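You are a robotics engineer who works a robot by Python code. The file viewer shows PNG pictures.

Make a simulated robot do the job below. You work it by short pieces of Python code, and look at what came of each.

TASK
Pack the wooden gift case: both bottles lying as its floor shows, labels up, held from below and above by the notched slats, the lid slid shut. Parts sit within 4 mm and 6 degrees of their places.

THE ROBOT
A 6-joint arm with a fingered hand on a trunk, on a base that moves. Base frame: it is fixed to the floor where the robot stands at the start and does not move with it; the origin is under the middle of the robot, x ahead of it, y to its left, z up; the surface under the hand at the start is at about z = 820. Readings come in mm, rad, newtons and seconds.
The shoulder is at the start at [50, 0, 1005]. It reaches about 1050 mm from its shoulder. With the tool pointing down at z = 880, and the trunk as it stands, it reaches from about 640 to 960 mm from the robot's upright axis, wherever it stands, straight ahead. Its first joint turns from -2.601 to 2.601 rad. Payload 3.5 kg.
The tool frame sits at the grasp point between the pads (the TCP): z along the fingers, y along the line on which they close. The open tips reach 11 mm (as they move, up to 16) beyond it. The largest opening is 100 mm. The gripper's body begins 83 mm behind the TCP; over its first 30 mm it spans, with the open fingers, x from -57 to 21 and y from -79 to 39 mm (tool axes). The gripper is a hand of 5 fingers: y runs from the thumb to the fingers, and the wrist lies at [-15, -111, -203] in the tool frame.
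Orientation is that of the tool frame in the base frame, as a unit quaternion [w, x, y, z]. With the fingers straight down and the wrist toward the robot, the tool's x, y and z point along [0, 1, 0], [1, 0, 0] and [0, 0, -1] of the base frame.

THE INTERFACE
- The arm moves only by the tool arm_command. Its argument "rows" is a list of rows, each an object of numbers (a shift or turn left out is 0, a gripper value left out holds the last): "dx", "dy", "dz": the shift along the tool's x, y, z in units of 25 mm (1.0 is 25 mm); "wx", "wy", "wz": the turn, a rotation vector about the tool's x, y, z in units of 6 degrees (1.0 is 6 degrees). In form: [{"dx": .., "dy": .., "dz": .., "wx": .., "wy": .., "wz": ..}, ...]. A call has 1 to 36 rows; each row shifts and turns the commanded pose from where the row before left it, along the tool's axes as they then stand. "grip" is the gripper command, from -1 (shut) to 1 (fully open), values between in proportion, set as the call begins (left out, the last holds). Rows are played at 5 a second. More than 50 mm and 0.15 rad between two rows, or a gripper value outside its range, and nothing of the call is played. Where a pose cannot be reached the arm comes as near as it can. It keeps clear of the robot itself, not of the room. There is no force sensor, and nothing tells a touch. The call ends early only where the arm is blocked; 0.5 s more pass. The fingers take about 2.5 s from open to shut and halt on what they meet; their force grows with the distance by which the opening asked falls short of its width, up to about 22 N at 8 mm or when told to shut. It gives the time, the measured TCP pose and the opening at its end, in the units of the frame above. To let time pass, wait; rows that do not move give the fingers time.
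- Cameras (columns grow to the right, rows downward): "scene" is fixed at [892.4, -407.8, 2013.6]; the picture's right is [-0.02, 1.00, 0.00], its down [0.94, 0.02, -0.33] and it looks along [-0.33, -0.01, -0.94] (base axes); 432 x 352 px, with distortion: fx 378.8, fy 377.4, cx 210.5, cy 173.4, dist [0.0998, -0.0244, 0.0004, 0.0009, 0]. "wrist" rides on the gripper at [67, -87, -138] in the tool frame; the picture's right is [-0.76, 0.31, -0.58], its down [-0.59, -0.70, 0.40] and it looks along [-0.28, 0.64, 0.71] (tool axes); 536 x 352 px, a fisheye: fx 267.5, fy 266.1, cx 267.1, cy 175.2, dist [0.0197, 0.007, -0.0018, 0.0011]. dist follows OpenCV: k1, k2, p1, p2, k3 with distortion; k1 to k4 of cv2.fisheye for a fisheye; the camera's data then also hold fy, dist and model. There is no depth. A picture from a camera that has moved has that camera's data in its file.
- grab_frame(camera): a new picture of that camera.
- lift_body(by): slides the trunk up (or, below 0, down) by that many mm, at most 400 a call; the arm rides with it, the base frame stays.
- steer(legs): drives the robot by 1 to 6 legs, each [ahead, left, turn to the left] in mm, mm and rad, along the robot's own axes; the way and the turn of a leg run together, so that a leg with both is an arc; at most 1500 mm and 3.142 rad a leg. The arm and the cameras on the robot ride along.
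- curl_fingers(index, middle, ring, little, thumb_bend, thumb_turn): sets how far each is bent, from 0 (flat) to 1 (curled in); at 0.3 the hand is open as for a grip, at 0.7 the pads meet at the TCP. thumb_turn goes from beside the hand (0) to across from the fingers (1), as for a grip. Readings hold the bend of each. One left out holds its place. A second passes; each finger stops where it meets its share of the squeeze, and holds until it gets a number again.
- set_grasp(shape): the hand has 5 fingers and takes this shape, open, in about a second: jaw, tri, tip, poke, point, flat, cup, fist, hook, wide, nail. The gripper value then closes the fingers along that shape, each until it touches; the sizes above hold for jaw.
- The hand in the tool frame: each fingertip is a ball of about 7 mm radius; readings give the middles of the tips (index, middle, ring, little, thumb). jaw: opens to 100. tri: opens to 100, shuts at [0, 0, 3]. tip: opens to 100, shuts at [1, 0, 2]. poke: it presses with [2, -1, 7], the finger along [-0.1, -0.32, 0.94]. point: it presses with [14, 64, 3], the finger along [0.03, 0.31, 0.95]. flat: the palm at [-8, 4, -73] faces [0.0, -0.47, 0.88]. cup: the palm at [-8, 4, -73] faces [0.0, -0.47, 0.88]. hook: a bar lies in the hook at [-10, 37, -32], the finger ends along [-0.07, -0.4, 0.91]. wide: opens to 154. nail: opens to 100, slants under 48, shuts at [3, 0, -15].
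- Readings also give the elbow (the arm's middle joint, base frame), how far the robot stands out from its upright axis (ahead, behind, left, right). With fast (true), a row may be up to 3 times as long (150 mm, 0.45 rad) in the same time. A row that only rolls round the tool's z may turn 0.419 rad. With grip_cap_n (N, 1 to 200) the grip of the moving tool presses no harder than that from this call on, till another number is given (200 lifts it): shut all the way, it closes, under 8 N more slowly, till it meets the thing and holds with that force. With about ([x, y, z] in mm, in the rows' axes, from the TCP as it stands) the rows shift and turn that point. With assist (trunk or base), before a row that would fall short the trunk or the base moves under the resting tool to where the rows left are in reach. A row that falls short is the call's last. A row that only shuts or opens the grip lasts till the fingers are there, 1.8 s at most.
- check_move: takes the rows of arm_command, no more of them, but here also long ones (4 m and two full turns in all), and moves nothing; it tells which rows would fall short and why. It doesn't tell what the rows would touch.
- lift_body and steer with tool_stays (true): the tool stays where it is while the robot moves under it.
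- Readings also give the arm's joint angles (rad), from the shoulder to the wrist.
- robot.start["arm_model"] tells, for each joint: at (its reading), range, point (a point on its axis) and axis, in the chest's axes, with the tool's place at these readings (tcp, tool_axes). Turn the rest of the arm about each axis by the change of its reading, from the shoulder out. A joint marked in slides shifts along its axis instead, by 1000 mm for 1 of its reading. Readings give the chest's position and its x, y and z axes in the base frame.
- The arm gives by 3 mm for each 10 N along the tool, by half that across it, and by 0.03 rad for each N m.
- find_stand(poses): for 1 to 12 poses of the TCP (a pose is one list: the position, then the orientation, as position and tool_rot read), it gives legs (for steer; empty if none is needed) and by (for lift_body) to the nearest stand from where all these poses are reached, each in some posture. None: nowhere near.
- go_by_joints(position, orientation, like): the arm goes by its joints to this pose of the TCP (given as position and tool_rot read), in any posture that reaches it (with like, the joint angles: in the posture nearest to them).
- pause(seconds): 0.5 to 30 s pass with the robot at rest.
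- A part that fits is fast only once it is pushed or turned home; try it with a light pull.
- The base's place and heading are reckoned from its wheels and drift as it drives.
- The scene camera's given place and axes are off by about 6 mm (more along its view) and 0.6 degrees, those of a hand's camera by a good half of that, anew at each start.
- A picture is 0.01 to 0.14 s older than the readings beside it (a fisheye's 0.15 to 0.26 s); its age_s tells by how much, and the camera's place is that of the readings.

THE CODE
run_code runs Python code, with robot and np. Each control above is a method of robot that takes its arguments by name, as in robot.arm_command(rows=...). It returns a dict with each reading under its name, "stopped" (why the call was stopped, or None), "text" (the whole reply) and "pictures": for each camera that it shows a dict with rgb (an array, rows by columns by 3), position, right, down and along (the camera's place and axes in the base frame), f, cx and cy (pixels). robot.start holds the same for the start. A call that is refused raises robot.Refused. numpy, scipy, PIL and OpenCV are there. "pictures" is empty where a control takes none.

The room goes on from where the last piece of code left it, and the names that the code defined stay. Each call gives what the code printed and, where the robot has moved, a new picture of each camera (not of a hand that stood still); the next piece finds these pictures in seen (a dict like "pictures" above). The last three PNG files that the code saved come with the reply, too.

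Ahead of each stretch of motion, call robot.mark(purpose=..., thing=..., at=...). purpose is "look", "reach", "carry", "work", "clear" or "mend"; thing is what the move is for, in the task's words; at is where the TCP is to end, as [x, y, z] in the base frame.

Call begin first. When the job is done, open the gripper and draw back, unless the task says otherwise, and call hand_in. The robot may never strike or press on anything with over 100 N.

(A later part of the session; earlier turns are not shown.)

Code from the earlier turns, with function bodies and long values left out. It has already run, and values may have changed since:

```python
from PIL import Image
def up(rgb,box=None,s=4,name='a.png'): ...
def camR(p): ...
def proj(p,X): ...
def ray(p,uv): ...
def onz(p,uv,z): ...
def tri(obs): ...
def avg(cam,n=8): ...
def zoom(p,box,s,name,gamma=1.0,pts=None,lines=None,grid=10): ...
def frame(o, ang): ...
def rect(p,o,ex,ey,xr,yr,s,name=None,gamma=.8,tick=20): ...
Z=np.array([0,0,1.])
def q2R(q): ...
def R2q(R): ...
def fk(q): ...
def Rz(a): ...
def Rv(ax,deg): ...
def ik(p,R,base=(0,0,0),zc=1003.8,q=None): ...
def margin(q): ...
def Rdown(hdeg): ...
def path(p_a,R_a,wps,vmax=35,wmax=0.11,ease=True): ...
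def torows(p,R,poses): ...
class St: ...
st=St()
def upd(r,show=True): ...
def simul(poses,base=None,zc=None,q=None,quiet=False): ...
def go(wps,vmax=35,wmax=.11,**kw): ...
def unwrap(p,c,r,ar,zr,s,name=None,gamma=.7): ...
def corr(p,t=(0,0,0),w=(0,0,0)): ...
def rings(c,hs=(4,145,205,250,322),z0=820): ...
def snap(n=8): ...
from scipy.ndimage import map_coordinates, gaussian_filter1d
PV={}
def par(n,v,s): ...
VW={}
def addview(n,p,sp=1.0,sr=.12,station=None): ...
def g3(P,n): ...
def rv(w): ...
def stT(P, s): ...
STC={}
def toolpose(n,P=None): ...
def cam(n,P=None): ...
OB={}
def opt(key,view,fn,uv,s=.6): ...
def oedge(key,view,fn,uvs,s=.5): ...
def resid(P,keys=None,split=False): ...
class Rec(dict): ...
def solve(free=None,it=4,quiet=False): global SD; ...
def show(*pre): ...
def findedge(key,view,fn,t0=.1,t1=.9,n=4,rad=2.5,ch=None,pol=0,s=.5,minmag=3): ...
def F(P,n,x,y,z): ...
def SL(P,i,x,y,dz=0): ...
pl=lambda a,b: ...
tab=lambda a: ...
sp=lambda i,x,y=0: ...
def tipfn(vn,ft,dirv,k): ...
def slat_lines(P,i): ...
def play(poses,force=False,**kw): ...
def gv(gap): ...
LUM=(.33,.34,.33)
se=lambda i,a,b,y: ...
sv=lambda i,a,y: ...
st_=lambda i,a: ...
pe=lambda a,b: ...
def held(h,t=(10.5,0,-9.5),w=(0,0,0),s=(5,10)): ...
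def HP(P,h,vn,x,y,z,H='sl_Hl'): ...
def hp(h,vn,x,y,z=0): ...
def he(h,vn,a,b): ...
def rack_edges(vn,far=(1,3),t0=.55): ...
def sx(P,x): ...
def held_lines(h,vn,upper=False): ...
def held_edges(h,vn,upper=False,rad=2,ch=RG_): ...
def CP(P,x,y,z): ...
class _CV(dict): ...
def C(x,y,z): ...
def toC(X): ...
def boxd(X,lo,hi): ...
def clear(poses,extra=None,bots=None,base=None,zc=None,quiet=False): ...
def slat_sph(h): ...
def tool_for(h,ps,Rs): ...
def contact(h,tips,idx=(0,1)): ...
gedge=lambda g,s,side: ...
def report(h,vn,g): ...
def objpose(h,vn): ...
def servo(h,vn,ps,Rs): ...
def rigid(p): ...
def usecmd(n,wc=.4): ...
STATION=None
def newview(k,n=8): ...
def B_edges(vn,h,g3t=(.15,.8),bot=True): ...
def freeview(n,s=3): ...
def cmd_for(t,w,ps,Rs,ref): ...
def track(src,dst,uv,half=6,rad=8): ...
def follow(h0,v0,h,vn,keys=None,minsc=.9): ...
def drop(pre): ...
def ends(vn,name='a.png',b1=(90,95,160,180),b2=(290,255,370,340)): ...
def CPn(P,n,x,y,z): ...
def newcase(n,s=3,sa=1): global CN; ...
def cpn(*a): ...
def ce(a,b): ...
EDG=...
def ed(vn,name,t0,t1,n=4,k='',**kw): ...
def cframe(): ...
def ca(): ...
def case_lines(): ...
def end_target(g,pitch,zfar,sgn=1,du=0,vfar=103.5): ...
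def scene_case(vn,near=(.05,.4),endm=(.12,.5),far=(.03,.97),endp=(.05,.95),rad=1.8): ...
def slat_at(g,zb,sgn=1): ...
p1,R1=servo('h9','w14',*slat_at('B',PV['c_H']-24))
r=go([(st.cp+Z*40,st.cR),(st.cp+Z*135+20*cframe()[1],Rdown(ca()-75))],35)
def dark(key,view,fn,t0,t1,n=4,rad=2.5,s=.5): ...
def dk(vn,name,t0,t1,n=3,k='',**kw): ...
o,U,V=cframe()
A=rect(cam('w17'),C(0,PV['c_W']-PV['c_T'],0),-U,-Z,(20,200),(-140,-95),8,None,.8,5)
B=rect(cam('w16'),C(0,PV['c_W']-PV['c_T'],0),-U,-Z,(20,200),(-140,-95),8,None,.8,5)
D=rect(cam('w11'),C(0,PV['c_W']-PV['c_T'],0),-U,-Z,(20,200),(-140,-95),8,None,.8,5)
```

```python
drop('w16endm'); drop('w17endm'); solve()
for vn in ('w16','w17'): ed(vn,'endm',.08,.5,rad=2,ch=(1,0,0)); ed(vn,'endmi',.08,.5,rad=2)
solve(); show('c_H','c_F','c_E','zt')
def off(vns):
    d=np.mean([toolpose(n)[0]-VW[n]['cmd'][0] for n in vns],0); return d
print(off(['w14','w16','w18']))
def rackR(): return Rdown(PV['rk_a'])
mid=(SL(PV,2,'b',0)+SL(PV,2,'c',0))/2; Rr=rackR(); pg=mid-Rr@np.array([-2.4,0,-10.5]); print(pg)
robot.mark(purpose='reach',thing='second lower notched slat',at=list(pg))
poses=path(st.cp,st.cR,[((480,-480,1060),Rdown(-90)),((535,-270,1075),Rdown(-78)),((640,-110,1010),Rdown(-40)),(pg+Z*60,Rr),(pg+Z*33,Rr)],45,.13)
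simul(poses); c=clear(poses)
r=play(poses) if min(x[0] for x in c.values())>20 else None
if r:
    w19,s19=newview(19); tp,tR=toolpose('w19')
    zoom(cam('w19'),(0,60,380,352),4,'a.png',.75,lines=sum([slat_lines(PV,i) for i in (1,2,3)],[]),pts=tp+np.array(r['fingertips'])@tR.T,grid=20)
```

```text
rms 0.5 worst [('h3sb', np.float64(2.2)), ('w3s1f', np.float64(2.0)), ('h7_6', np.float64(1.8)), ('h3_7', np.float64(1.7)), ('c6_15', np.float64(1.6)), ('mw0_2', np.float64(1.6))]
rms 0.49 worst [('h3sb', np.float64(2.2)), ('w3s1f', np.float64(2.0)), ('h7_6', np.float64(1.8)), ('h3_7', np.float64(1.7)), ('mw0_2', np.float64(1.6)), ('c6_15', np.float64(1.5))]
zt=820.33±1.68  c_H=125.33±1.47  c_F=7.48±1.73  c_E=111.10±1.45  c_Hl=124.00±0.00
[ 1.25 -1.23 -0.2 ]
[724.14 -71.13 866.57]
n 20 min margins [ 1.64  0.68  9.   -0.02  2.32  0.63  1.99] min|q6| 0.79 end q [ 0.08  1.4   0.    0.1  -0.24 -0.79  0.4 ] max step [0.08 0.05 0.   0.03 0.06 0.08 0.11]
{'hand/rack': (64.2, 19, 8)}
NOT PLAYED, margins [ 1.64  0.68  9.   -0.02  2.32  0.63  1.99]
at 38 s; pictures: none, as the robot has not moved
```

```python
pgc=pg-off(['w14','w16','w18'])
poses=path(st.cp,st.cR,[((500,-480,1060),Rdown(-90)),((565,-270,1075),Rdown(-80)),((660,-115,1010),Rdown(-42)),(pgc+Z*60,Rr),(pgc+Z*33,Rr)],45,.13)
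simul(poses); c=clear(poses)
r=play(poses) if min(x[0] for x in c.values())>20 else None
if r:
    w19,s19=newview(19); tp,tR=toolpose('w19')
    zoom(cam('w19'),(0,60,380,352),4,'a.png',.75,lines=sum([slat_lines(PV,i) for i in (1,2,3)],[]),pts=tp+np.array(r['fingertips'])@tR.T,grid=20)
```

```text
n 20 min margins [1.65 0.69 9.   0.11 2.3  0.61 1.94] min|q6| 0.79 end q [ 0.08  1.4   0.    0.1  -0.24 -0.79  0.4 ] max step [0.08 0.06 0.   0.02 0.07 0.09 0.12]
{'hand/rack': (64.4, 19, 8)}
t 42.9 stopped None pos [724.1 -71.  902.3] err [ 1.21 -1.1   2.53] rot err deg [-0.25 -0.04  0.13] gap 25.5
 q [0.079, 1.403, 0.0, 0.096, -0.243, -0.794, 0.4] chest [-1.3, 0.4, 1200.2] base [-3.2, 2.3, -0.001]
 tips [[6.3, 19.0, 2.8], [-11.1, 19.4, 4.6], [-23.4, -22.4, -49.4], [-32.6, -19.4, -56.0], [-3.2, -20.0, 0.9]] bend [0.62, 0.6, 0.99, 1.0, 0.6, 1.0]
at 43 s; pictures: scene, wrist, a.png
```

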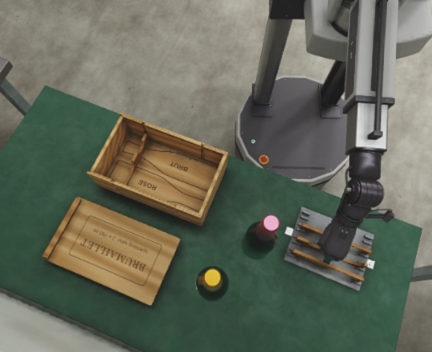

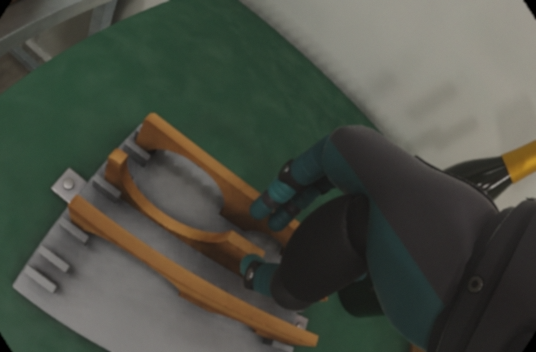

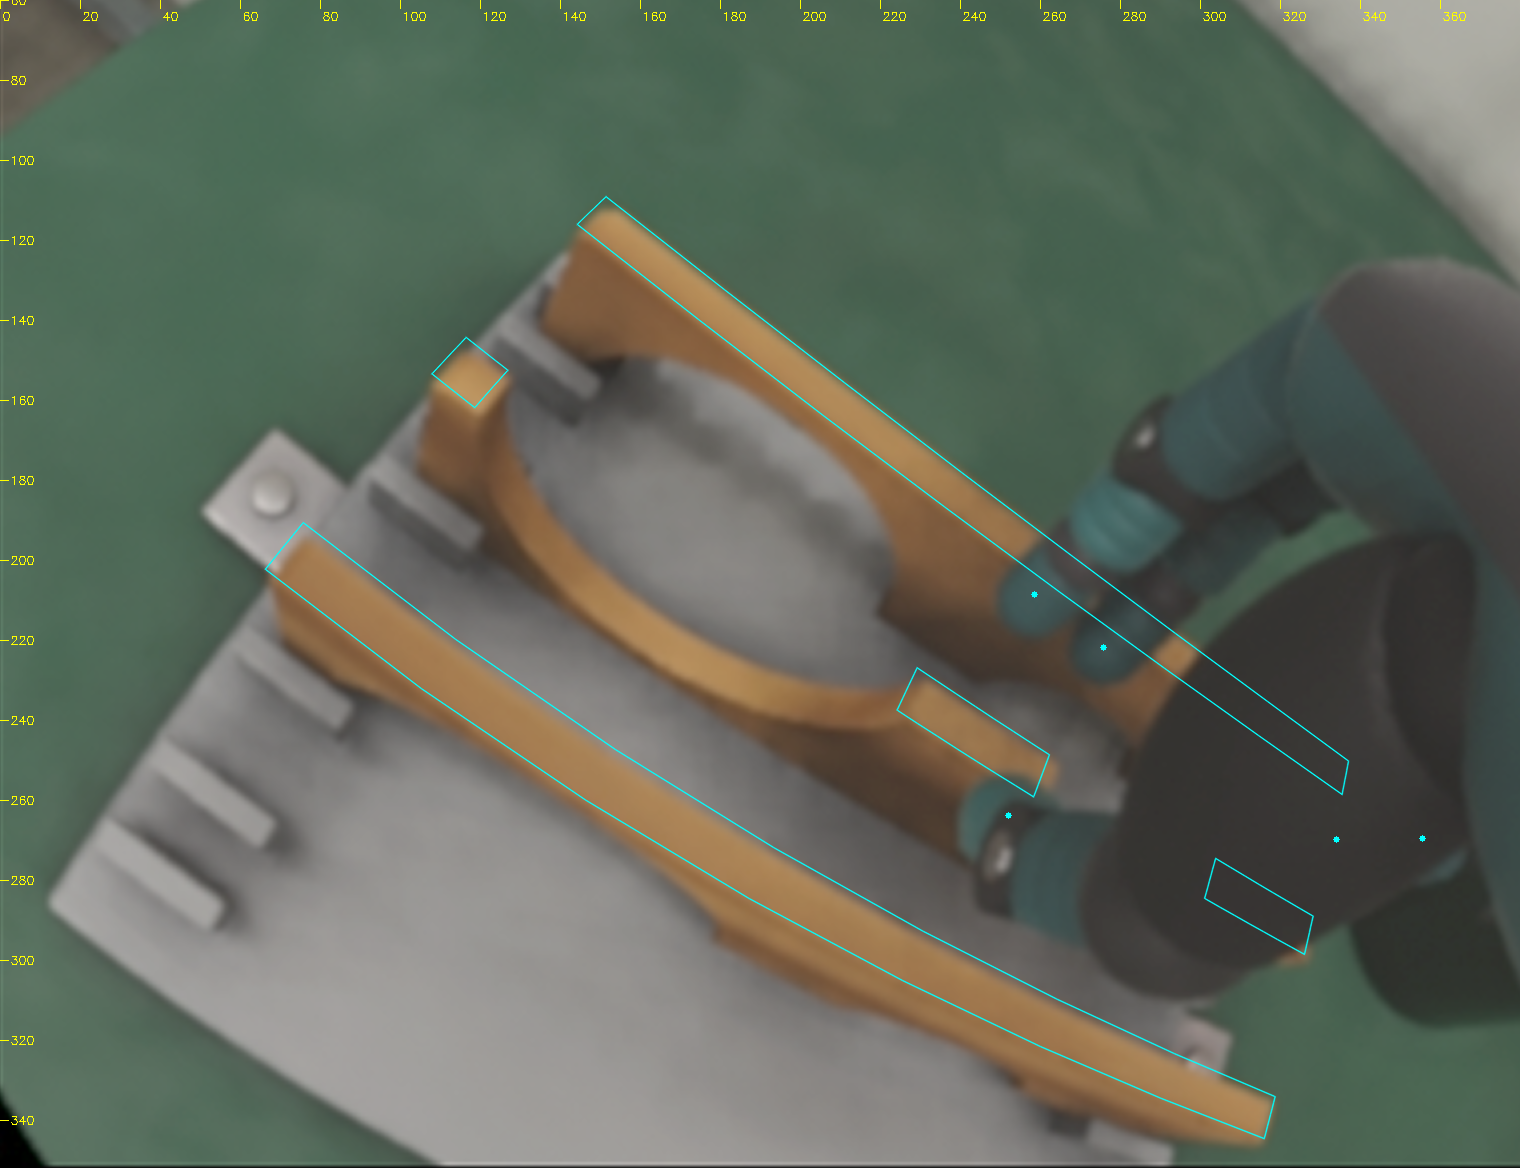

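```python
vn='w19'
for _ in range(2):
    findedge(vn+'s3f',vn,se(3,'-L','L',1),.5,.95,rad=3,ch=LUM); findedge(vn+'s3n',vn,se(3,'-L','L',-1),.5,.95,ch=LUM,rad=3)
    findedge(vn+'s1f',vn,se(1,'-L','L',1),.05,.95,6,rad=3,ch=(1,0,-1)); findedge(vn+'pn',vn,pe((-1,-1),(1,-1)),.65,.95,rad=3); findedge(vn+'pe',vn,pe((1,-1),(1,1)),.01,.08,1,rad=3)
    findedge(vn+'s2f',vn,se(2,'b','c',1),.2,.8,2,rad=3,ch=(1,0,-1)); opt(vn+'tab',vn,tab(1),(68.3,185),1); opt(vn+'b',vn,sp(2,'b',1),(265,251.5),1); opt(vn+'e',vn,sp(1,'-L',0),(318,341),1)
    solve()
show('w19','s2_')
mid=(SL(PV,2,'b',0)+SL(PV,2,'c',0))/2; tp,tR=toolpose(vn); print(tR.T@(mid-tp))
pg=mid-tR@np.array([-2.4,-.3,-11]); p1=st.cp+(pg-tp)
r=go([(st.cp+(p1-st.cp)*[1,1,.35],st.cR),(p1,st.cR)],15)
r=robot.curl_fingers(index=.7,middle=.7,thumb_bend=.7); upd(r)
w20,s20=newview(20,4); tp,tR=toolpose('w20')
zoom(cam('w20'),(40,60,380,352),4,'a.png',.75,lines=sum([slat_lines(PV,i) for i in (1,2,3)],[]),pts=tp+np.array(r['fingertips'])@tR.T,grid=20);
```

```text
rms 0.5 worst [('h3sb', np.float64(2.2)), ('w3s1f', np.float64(2.1)), ('h7_6', np.float64(2.0)), ('h3_7', np.float64(1.9)), ('h2_6', np.float64(1.6)), ('mw2_4', np.float64(1.6))]
rms 0.5 worst [('h3sb', np.float64(2.2)), ('w3s1f', np.float64(2.1)), ('h7_6', np.float64(2.0)), ('h3_7', np.float64(1.9)), ('h2_6', np.float64(1.6)), ('mw2_4', np.float64(1.6))]
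s2_u=-0.15±0.38  s2_v=22.34±0.35  s2_a=-0.09±0.19  w19tx=0.40±0.42  w19wx=0.08±0.11  w19ty=1.30±0.47  w19wy=0.09±0.11  w19tz=-0.73±0.47  w19wz=0.06±0.10
[-4.49  0.07 24.1 ]
t 44.3 stopped None pos [722.7 -74.2 864.6] err [ 0.31 -2.12 -0.08] rot err deg [-0.25 -0.04  0.13] gap 25.5
 q [0.084, 1.342, 0.0, 0.101, -0.255, -0.735, 0.415] chest [-1.3, 0.4, 1200.2] base [-3.2, 2.3, -0.001]
 tips [[6.3, 19.0, 2.8], [-11.1, 19.4, 4.6], [-23.4, -22.4, -49.4], [-32.6, -19.4, -56.0], [-3.2, -20.0, 0.9]] bend [0.62, 0.6, 0.99, 1.0, 0.6, 1.0]
t 45.6 stopped None pos [722.  -72.6 867.5] err [-0.39 -0.52  2.82] rot err deg [-0.25 -0.04  0.13] gap 6.6
 q [0.084, 1.344, 0.0, 0.101, -0.255, -0.735, 0.415] chest [-1.4, 0.4, 1200.2] base [-3.2, 2.3, -0.001]
 tips [[5.6, 10.2, 2.5], [-10.8, 10.3, 6.1], [-23.4, -22.4, -49.4], [-32.6, -19.4, -56.0], [-2.5, -9.0, 5.2]] bend [0.67, 0.65, 0.99, 1.0, 0.7, 1.0]
at 46 s; pictures: scene, wrist, a.png
```

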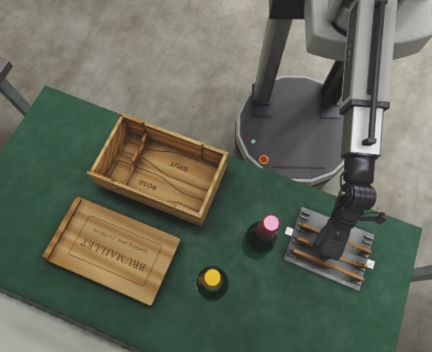

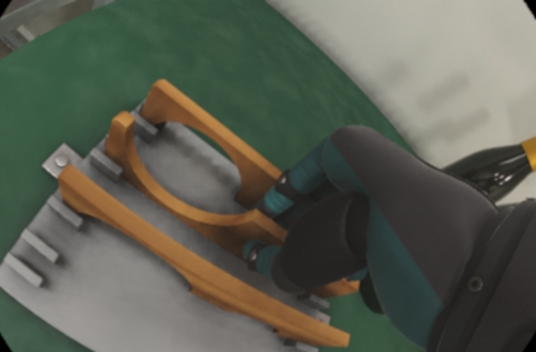

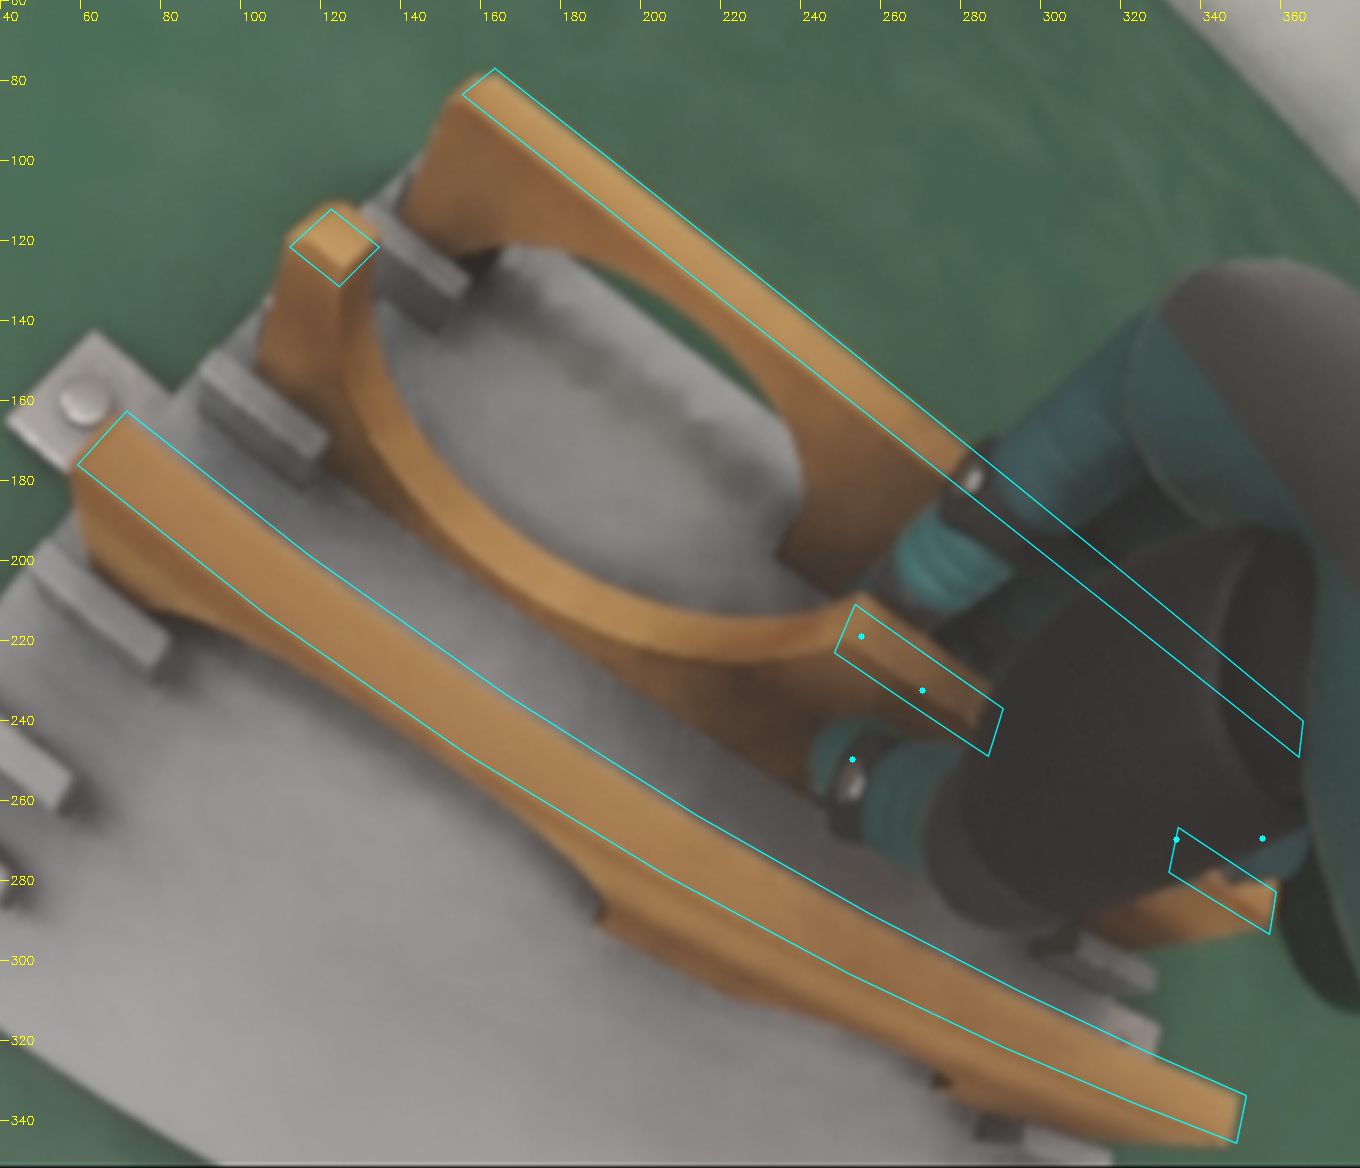

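```python
robot.mark(purpose='carry',thing='second lower notched slat',at=list(C(PV['c_A'],0,50)))
r=go([(st.cp+Z*30,st.cR),(st.cp+Z*95+[0,-5,0],st.cR)],22)
w21,s21=newview(21)
ends('w21',b1=(90,95,160,180),b2=(295,255,375,340))
zoom(cam('s21'),(290,215,390,285),14,'b.png',.8,grid=5);
```

```text
t 47.5 stopped None pos [722.6 -77.8 960.2] err [ 0.21 -0.72  0.52] rot err deg [-0.25 -0.04  0.13] gap 6.3
 q [0.093, 1.508, 0.0, 0.087, -0.213, -0.892, 0.353] chest [-1.3, 0.4, 1200.2] base [-3.2, 2.3, -0.001]
 tips [[6.9, 9.7, 2.8], [-10.8, 10.3, 6.1], [-23.4, -22.4, -49.4], [-32.6, -19.4, -56.0], [-0.7, -10.1, 4.1]] bend [0.69, 0.66, 0.99, 1.0, 0.7, 1.0]
at 47 s; pictures: scene, wrist, a.png, b.png
```

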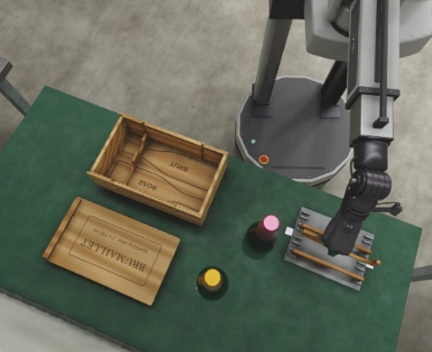

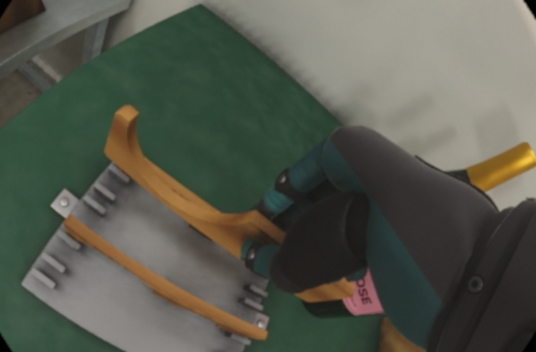

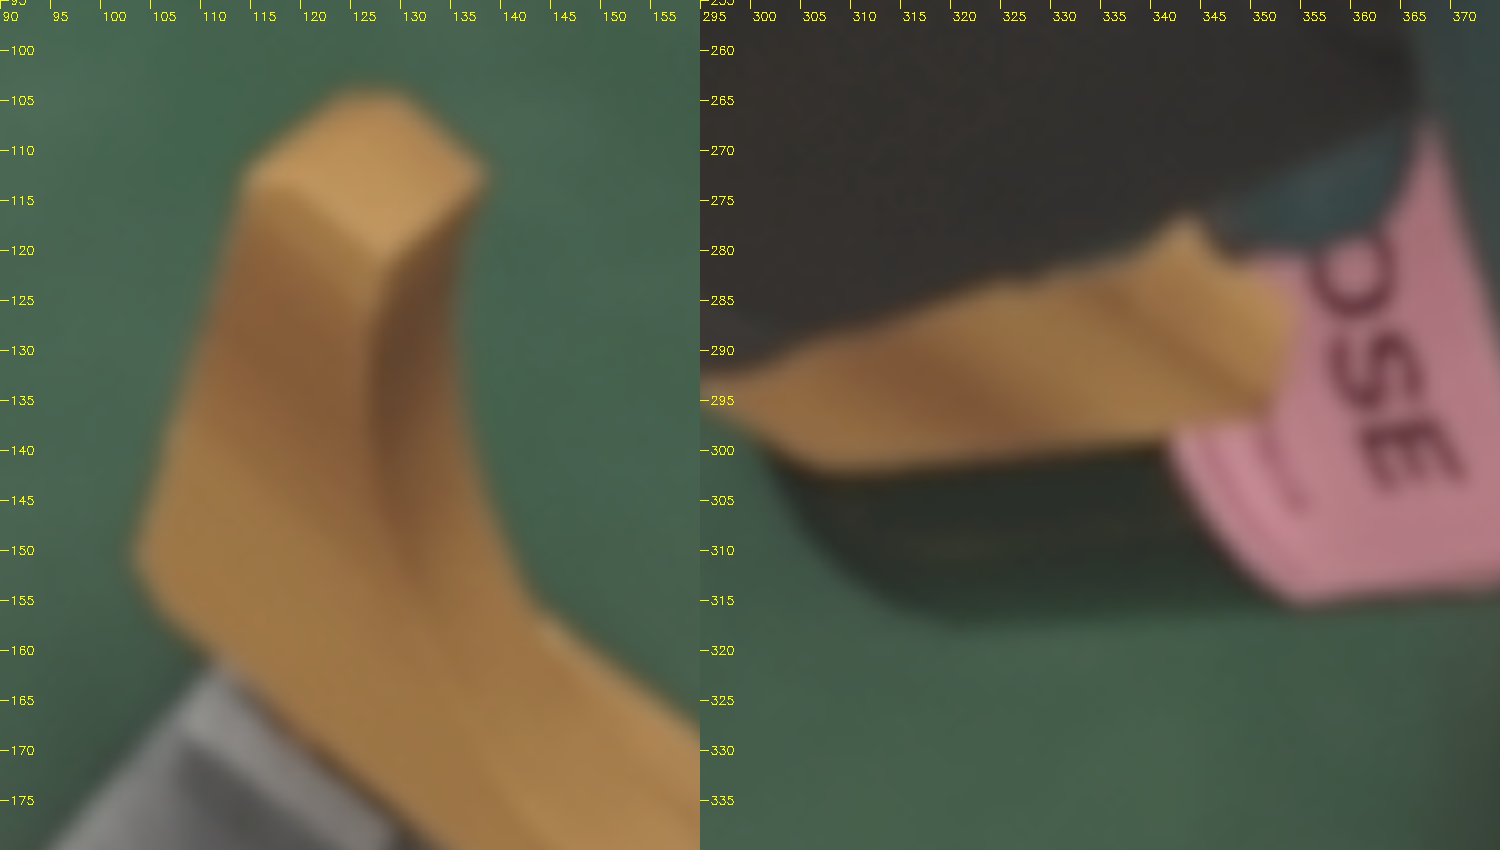

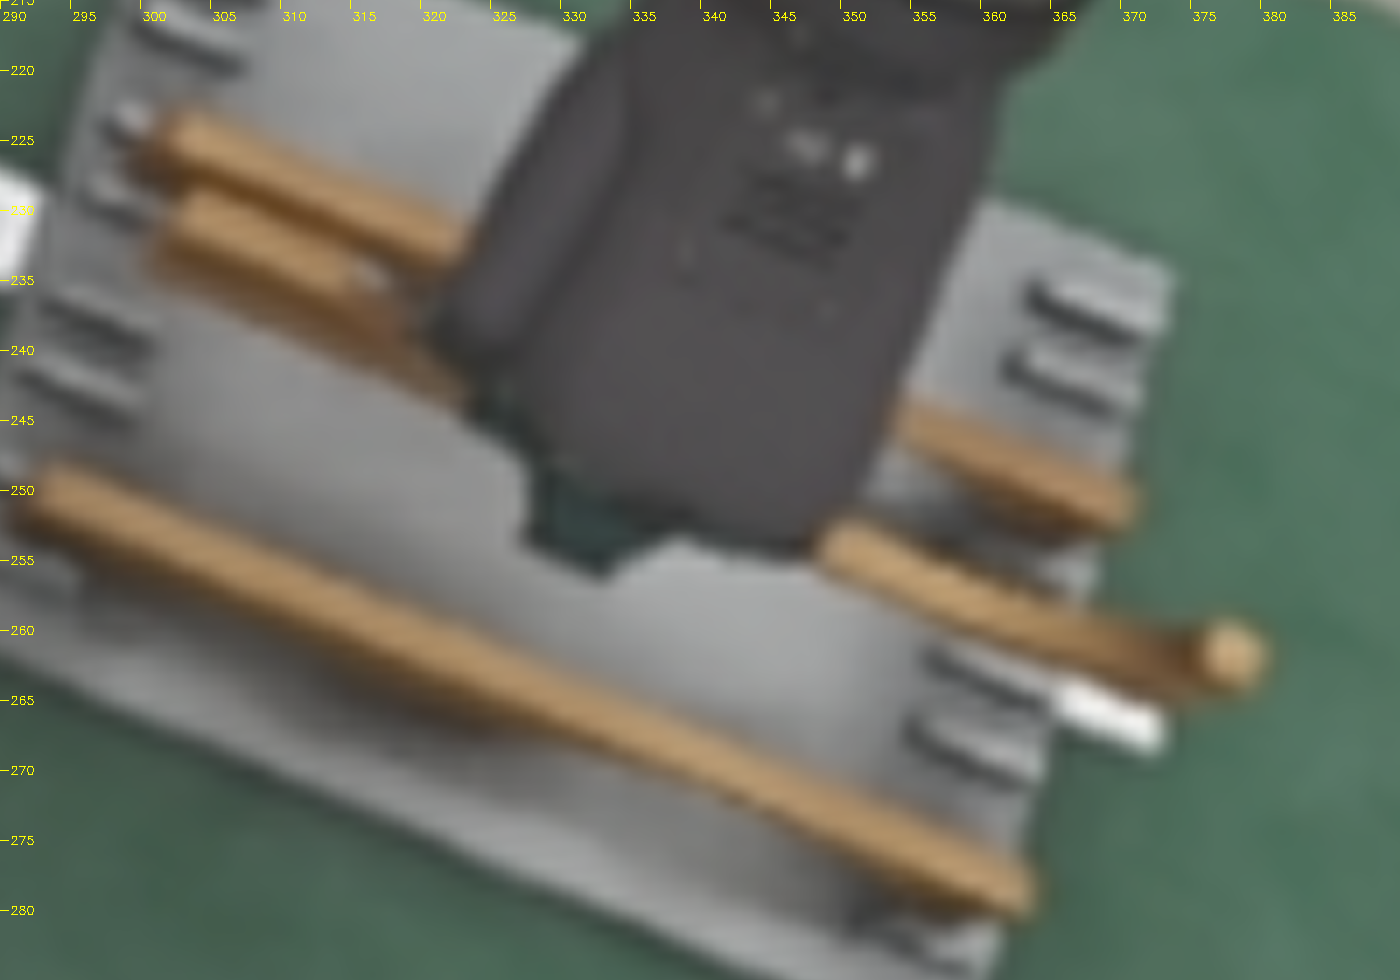

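```python
held('h10',(8.5,0,-11),(0,2,2)); contact('h10',w21['r']['fingertips'])
for j,(a,uv) in enumerate([(('d',-1),(128.7,121.2)),(('d',1),(139,112.3)),(('Lb',1),(129.5,104)),(('E',-1,.04),(114.5,112.7)),(('E',-1,.96),(103,151)),(('-Lb',-1),(352,295.8)),(('-Lb',1),(355,285.5)),(('-Lb',-1,1),(308.5,302.8))]): opt('h10_%d'%j,'w21',hp('h10','w21',*a),uv,.8)
opt('h10s0','s21',hp('h10','w21',98.5,0,0),(378.1,261.8),.3); opt('h10s1','s21',hp('h10','w21','-L',0,0),(303,229.9),.6)
solve()
e=lambda k,a,b,*x,**kw: findedge('h10'+k,'w21',he('h10','w21',a,b),*x,rad=2,**kw)
e('vp',('E',-1,0),('E',-1,1),.1,.9,3,ch=LUM); e('vm',('-E',-1,0),('-E',-1,1),.3,.9,3,ch=LUM); e('b1',(40,-1,1),(85,-1,1),0,1,3,ch=(1,0,-1)); 
findedge('w21s1f','w21',se(1,'-L','L',1),.05,.95,6,rad=3,ch=(1,0,-1)); opt('w21tab','w21',tab(1),(64.5,203),1.5)
solve(); show('h10','w21')
def cmd_to(h,ps,Rs,d):
    pt,Rt=tool_for(h,ps,Rs); return pt-d,Rt
d0=off(['w14','w16','w18'])
pA,RA=cmd_to('h10',*end_target('A',1.5,14,-1),d0)
poses=path(st.cp,st.cR,[((660,-120,1030),Rdown(0)),((585,-215,1065),Rdown(25)),((552,-335,1055),Rdown(52)),(pA+Z*22+cframe()[1]*25,RA),(pA,RA)],40,.12)
qs=simul(poses); c=clear(poses,slat_sph('h10')); print(qs[:,5].round(2),qs[:,3].round(3).tolist())
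```

```text
rms 0.51 worst [('h3sb', np.float64(2.2)), ('w3s1f', np.float64(2.1)), ('h7_6', np.float64(1.9)), ('h10_7', np.float64(1.8)), ('h3_7', np.float64(1.7)), ('mw0_2', np.float64(1.6))]
rms 0.5 worst [('h3sb', np.float64(2.2)), ('w3s1f', np.float64(2.1)), ('h10_7', np.float64(1.9)), ('h7_6', np.float64(1.9)), ('h3_7', np.float64(1.7)), ('mw0_2', np.float64(1.5))]
w21tx=0.04±0.45  w21wx=0.00±0.12  w21ty=0.06±0.57  w21wy=-0.01±0.12  w21tz=-0.17±0.75  w21wz=0.01±0.10  h10tx=10.69±0.66  h10wx=1.42±0.43  h10ty=0.91±0.55  h10wy=2.34±0.32  h10tz=-13.29±1.19  h10wz=1.98±0.21
n 17 min margins [1.64 0.71 9.   0.13 2.21 0.12 0.9 ] min|q6| 0.89 end q [ 0.93  1.57  0.    0.27  0.6  -1.89 -2.1 ] max step [0.08 0.04 0.   0.03 0.13 0.1  0.22]
{'hand/rose': (54.7, 7, 7), 'held/case': (11.5, 16, 17), 'held/rack': (47.6, 0, 1), 'held/rose': (33.2, 4, 1)}
[-0.89 -0.91 -0.95 -1.01 -1.08 -1.17 -1.27 -1.37 -1.46 -1.55 -1.64 -1.72 -1.78 -1.84 -1.88 -1.89 -1.89] [0.082, 0.067, 0.052, 0.041, 0.034, 0.032, 0.037, 0.051, 0.071, 0.094, 0.122, 0.152, 0.184, 0.218, 0.25, 0.265, 0.27]
at 47 s; pictures: none, as the robot has not moved
```

```python
r=play(poses)
w22,s22=newview(22)
ends('w22',b1=(90,95,160,180),b2=(290,255,370,340))
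zoom(cam('w22'),(0,0,536,352),3,'c.png',.75,lines=case_lines()+held_lines('h10','w22'),grid=20)
zoom(cam('s22'),(160,120,240,225),12,'b.png',.8,grid=5,lines=held_lines('h10','w22'));
```

```text
t 50.3 stopped None pos [ 569.8 -265.2 1063.8] err [ 38.31 223.57  63.65] rot err deg [  1.36   4.18 -34.85] gap 6.3
 q [0.661, 1.689, 0.0, 0.082, 0.62, -1.51, -1.281] chest [-0.8, -0.4, 1199.6] base [-3.2, 2.3, -0.001]
 tips [[6.9, 9.7, 2.8], [-10.8, 10.3, 6.1], [-23.4, -22.4, -49.4], [-32.6, -19.4, -56.0], [-0.7, -10.1, 4.1]] bend [0.69, 0.66, 0.99, 1.0, 0.7, 1.0]
!!! time: 50.3
position: [569.8, -265.2, 1063.8]
tool_rot: [-0.002, 0.449, 0.894, 0.001]
finger_gap: 6.3
shape: fingers
bend: [0.69, 0.66, 0.99, 1.0, 0.7, 1.0]
fingertips: [[6.9, 9.7, 2.8], [-10.8, 10.3, 6.1], [-23.4, -22.4, -49.4], [-32.6, -19.4, -56.0], [-0.7, -10.1, 4.1]]
joint angles: [0.661, 1.689, 0.0, 0.082, 0.62, -1.51, -1.281]
elbow: [415.1, -284.7, 1251.6]
out of reach, approached as far as the arm can: row 10 (row 10: the arm would meet the robot's body; short by 15.0 mm and 0.052 rad)
joints allow a turn about the tool's z of: [0.873, 0.0]
trunk travel left (down, up): [-695.0, 15.0]
robot x, y, heading: [-3.2, 2.3, -0.001]
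stands out: [625.0, 310.0, 310.0, 406.0]
chest position: [-0.8, -0.4, 1199.6]
chest axes: [[1.0, -0.0001, 0.0008], [0.0001, 1.0, 0.0001], [-0.0008, -0.0001, 1.0]]
at 50 s; pictures: scene, wrist, a.png, c.png, b.png
```

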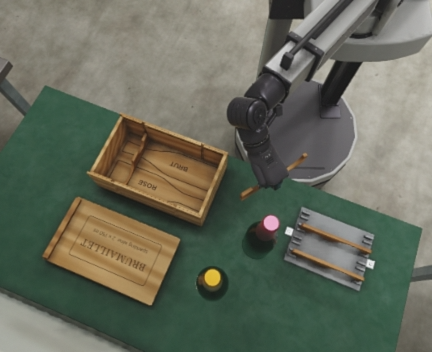

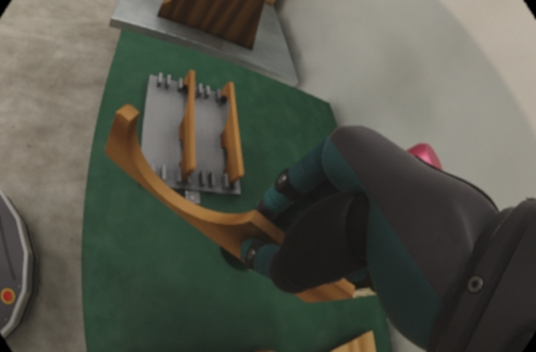

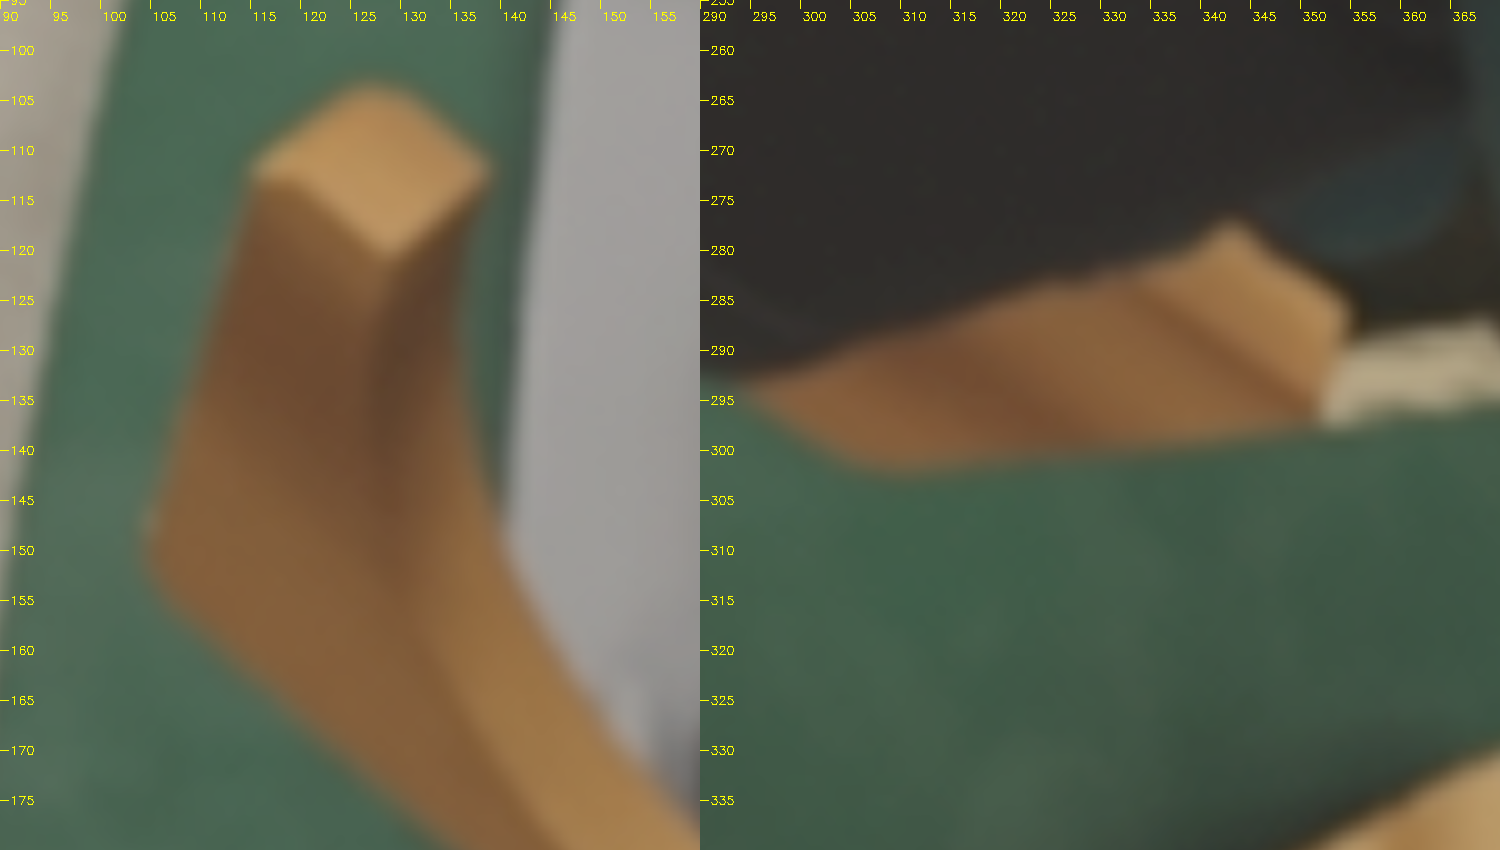

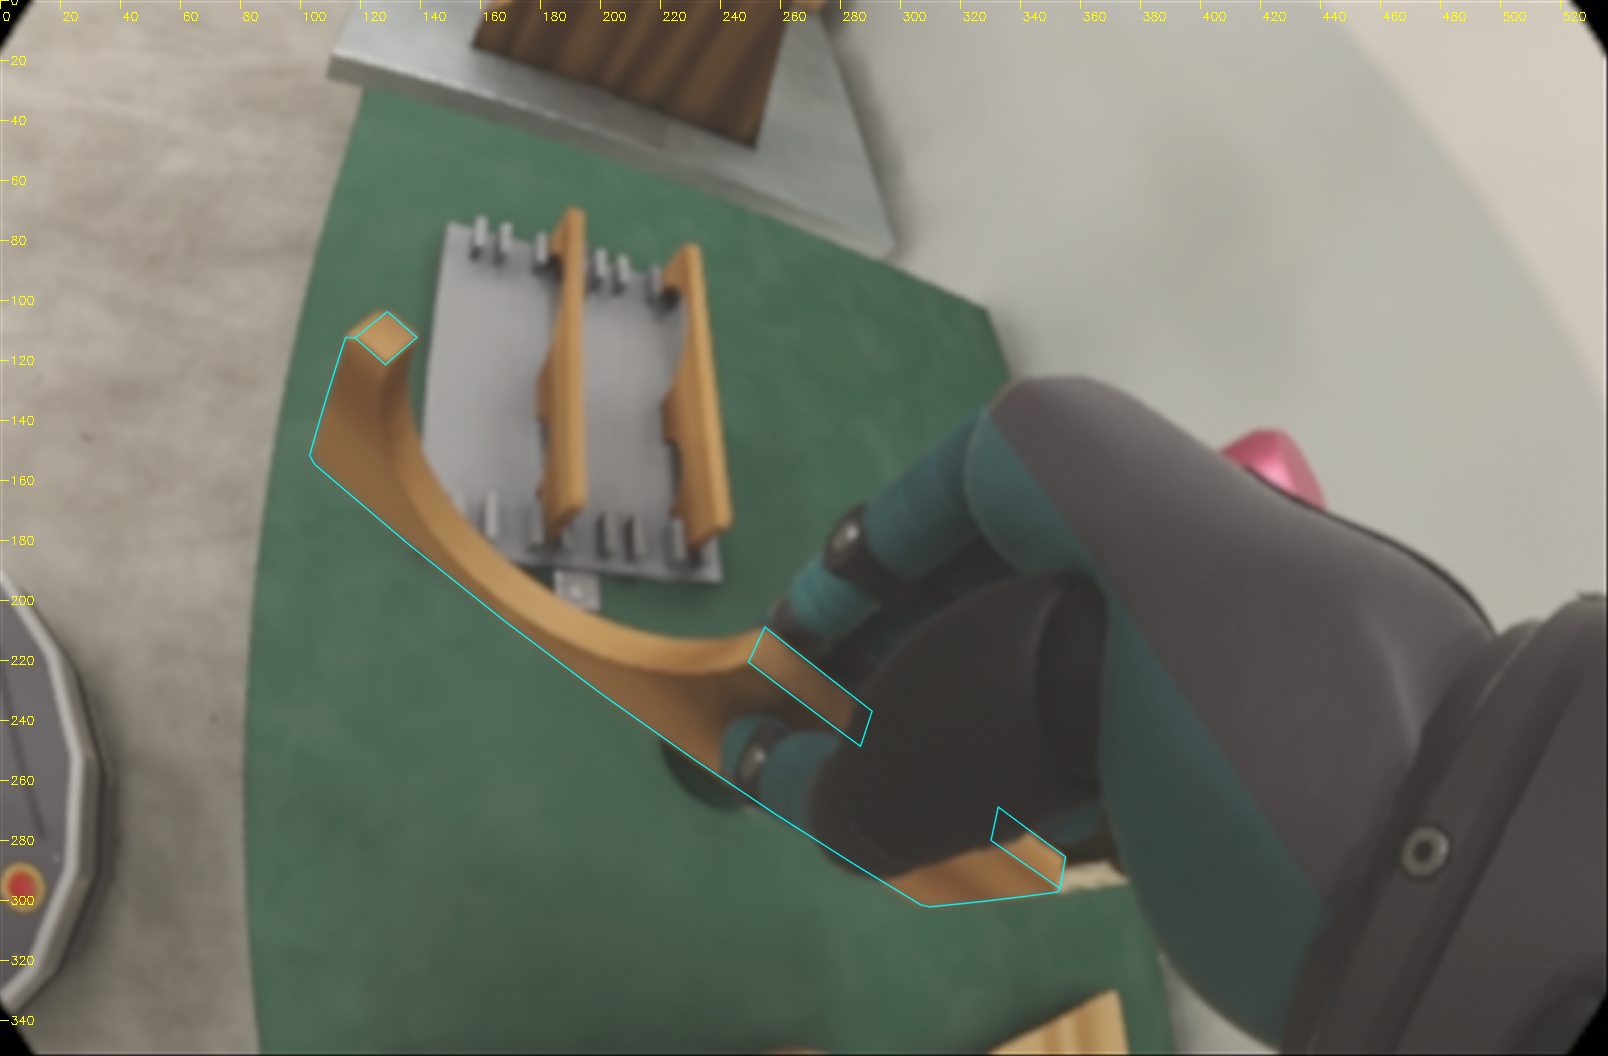

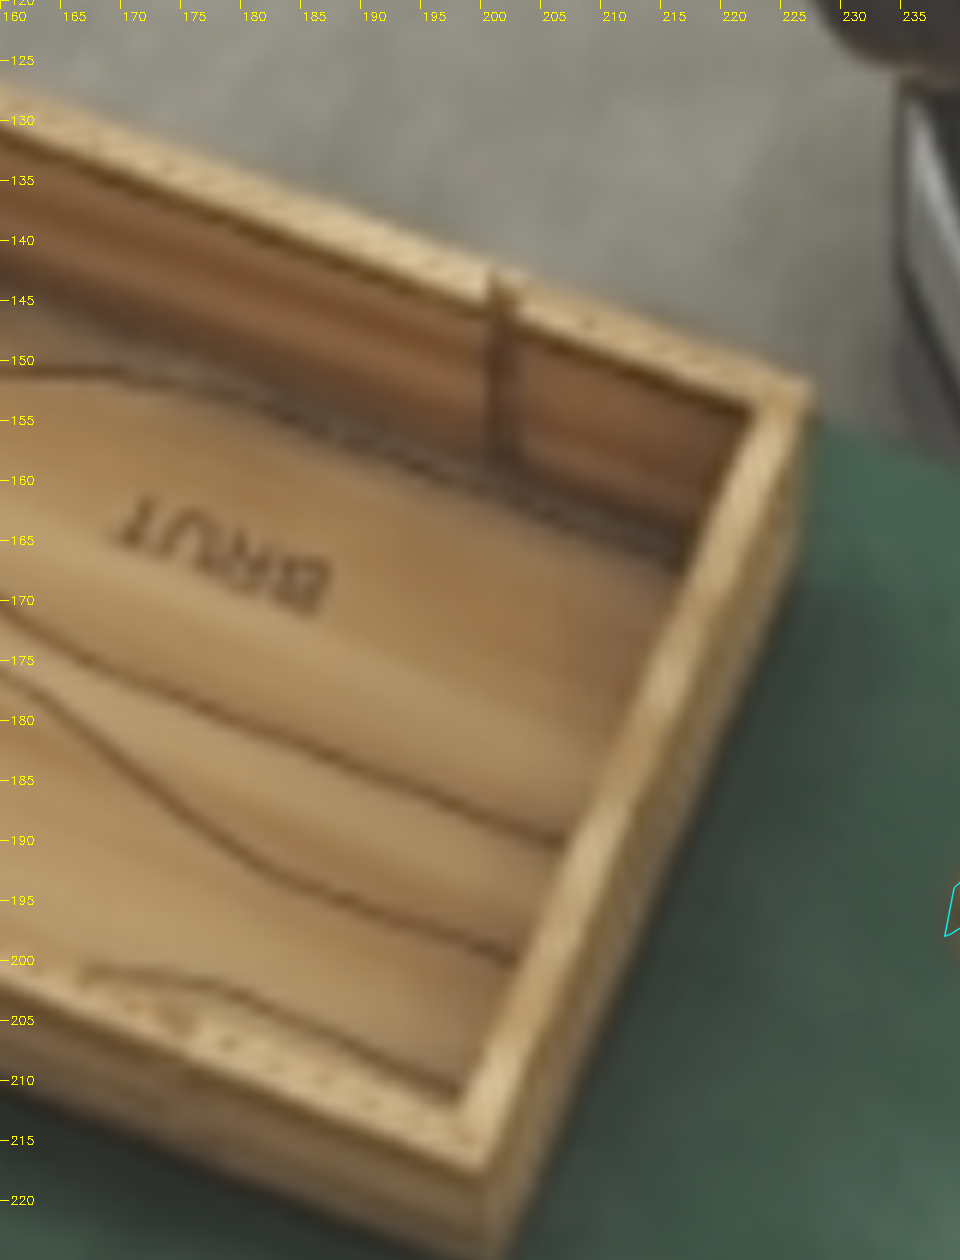

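```python
VW['w22']['cmd']=None; freeview('w22')
def relocate(poses,base):
    b0=st.r['robot x, y, heading']; D=Rz(b0[2]-base[2])
    return [(D@(p-[base[0],base[1],0])+[b0[0],b0[1],0],D@R) for p,R in poses]
def chk(poses,base=None):
    if base is not None: poses=relocate(poses,base)
    r=robot.check_move(rows=torows(st.cp,st.cR,poses)); return r['text']
o,U,V=cframe()
for bu,bv,th in [(-200,-520,34),(-250,-520,36),(-300,-520,40)]:
    b=C(bu,bv,0); base=(b[0],b[1],np.radians(th))
    ps=[(pA+Z*40,RA),(pA,RA),(pA-Z*70,RA),(pA-Z*135,RA)]
    print(bu,np.round(base,2),simul(ps,base=base,quiet=True)[[0,-1]]); print(chk(ps,base))
```

```text
-200 [ -69.17 -586.09    0.59] [[ 0.67  1.65  0.    0.05  0.64 -1.43 -1.37]
 [ 0.67  1.32  0.    0.06  0.69 -1.17 -1.58]]
every row is in reach
fingertips at the last pose, as now bent (base frame): [[551.0, -242.0, 862.0], [562.0, -257.0, 861.0], [541.0, -283.0, 916.0], [549.0, -288.0, 923.0], [540.0, -261.0, 862.0]]
-250 [ -86.65 -632.93    0.63] [[ 0.62  1.65  0.    0.06  0.62 -1.38 -1.3 ]
 [ 0.62  1.33  0.    0.08  0.68 -1.12 -1.5 ]]
every row is in reach
fingertips at the last pose, as now bent (base frame): [[584.0, -234.0, 862.0], [595.0, -249.0, 861.0], [573.0, -275.0, 916.0], [580.0, -280.0, 923.0], [573.0, -252.0, 861.0]]
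-300 [-104.13 -679.78    0.7 ] [[ 0.61  1.64  0.    0.08  0.6  -1.33 -1.24]
 [ 0.61  1.34  0.    0.1   0.67 -1.08 -1.43]]
every row is in reach
fingertips at the last pose, as now bent (base frame): [[610.0, -250.0, 862.0], [619.0, -265.0, 861.0], [595.0, -290.0, 916.0], [602.0, -295.0, 923.0], [597.0, -267.0, 861.0]]
at 50 s; pictures: scene, wrist
```

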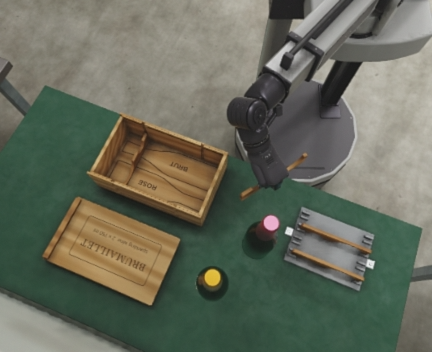

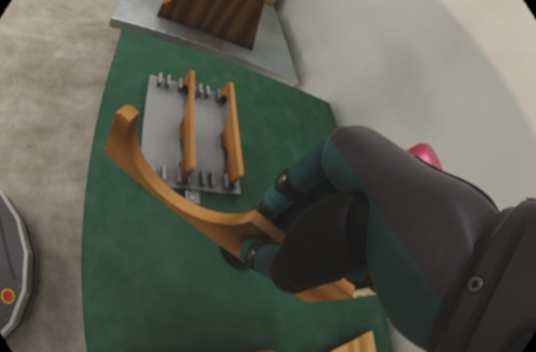

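```python
def leg_to(x,y,th):
    b=st.r['robot x, y, heading']; dth=th-b[2]; D=Rz(-b[2]-dth/2)@np.array([x-b[0],y-b[1],0])
    if abs(dth)>1e-6: D=D*(dth/2)/np.sin(dth/2)
    return [float(D[0]),float(D[1]),float(dth)]
def resync(r):
    st.cp=np.array(r['position']); st.cR=q2R(r['tool_rot']); upd(r)
def newstation(n,s=12,sa=1.2):
    global STATION
    prev=STATION; STC[n]=np.array(st.r['robot x, y, heading'][:2]+[0.]); Rs,ts=stT(PV,prev); t=Rs@STC[n]+ts-STC[n]; w=g3(PV,prev+'w') if prev else np.zeros(3)
    for i,k in enumerate('xyz'): par(n+'t'+k,t[i],.7 if k=='z' else s); par(n+'w'+k,w[i] if k=='z' else 0,sa if k=='z' else .08)
    STATION=n
def W2O(p,R):
    Rs,ts=stT(PV,STATION); return Rs.T@(np.array(p)-ts),Rs.T@R
def O2W(p,R):
    Rs,ts=stT(PV,STATION); return Rs@np.array(p)+ts,Rs@R
b=C(-240,-520,0); lg=leg_to(b[0],b[1],np.radians(35)); print(lg)
robot.mark(purpose='carry',thing='second lower notched slat',at=[539,-513,1064])
r=robot.steer(legs=[lg]); resync(r); print(r['text'])
newstation('T1')
w23,s23=newview(23); VW['w23']['cmd']=(st.cp.copy(),st.cR.copy()); freeview('w23')
zoom(cam('w23'),(0,0,536,352),3,'c.png',.75,lines=case_lines()+held_lines('h10','w23'),grid=20)
zoom(cam('s23'),(150,110,250,225),11,'b.png',.8,grid=5,lines=held_lines('h10','w23'));
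```

```text
[-268.3333076078861, -582.0236798704216, 0.6118652381980153]
t 54.6 stopped None pos [ 550.4 -512.7 1063.9] err [0. 0. 0.] rot err deg [0. 0. 0.] gap 6.2
 q [0.661, 1.689, 0.0, 0.084, 0.62, -1.508, -1.279] chest [-66.1, -640.4, 1199.9] base [-68.7, -641.5, 0.633]
 tips [[6.9, 9.7, 2.8], [-10.8, 10.3, 6.1], [-23.4, -22.4, -49.4], [-32.6, -19.4, -56.0], [-0.7, -10.1, 4.1]] bend [0.69, 0.66, 0.99, 1.0, 0.7, 1.0]
time: 54.6
position: [550.4, -512.7, 1063.9]
tool_rot: [-0.002, 0.146, 0.989, -0.001]
finger_gap: 6.2
shape: fingers
bend: [0.69, 0.66, 0.99, 1.0, 0.7, 1.0]
fingertips: [[6.9, 9.7, 2.8], [-10.8, 10.3, 6.1], [-23.4, -22.4, -49.4], [-32.6, -19.4, -56.0], [-0.7, -10.1, 4.1]]
joint angles: [0.661, 1.689, 0.0, 0.084, 0.62, -1.508, -1.279]
elbow: [435.7, -622.2, 1256.5]
trunk travel left (down, up): [-695.0, 15.0]
robot x, y, heading: [-68.7, -641.5, 0.633]
stands out: [625.0, 310.0, 310.0, 405.0]
chest position: [-66.1, -640.4, 1199.9]
chest axes: [[0.8034, 0.5954, 0.0008], [-0.5954, 0.8034, -0.0002], [-0.0007, -0.0003, 1.0]]
at 55 s; pictures: scene, wrist, c.png, b.png
```

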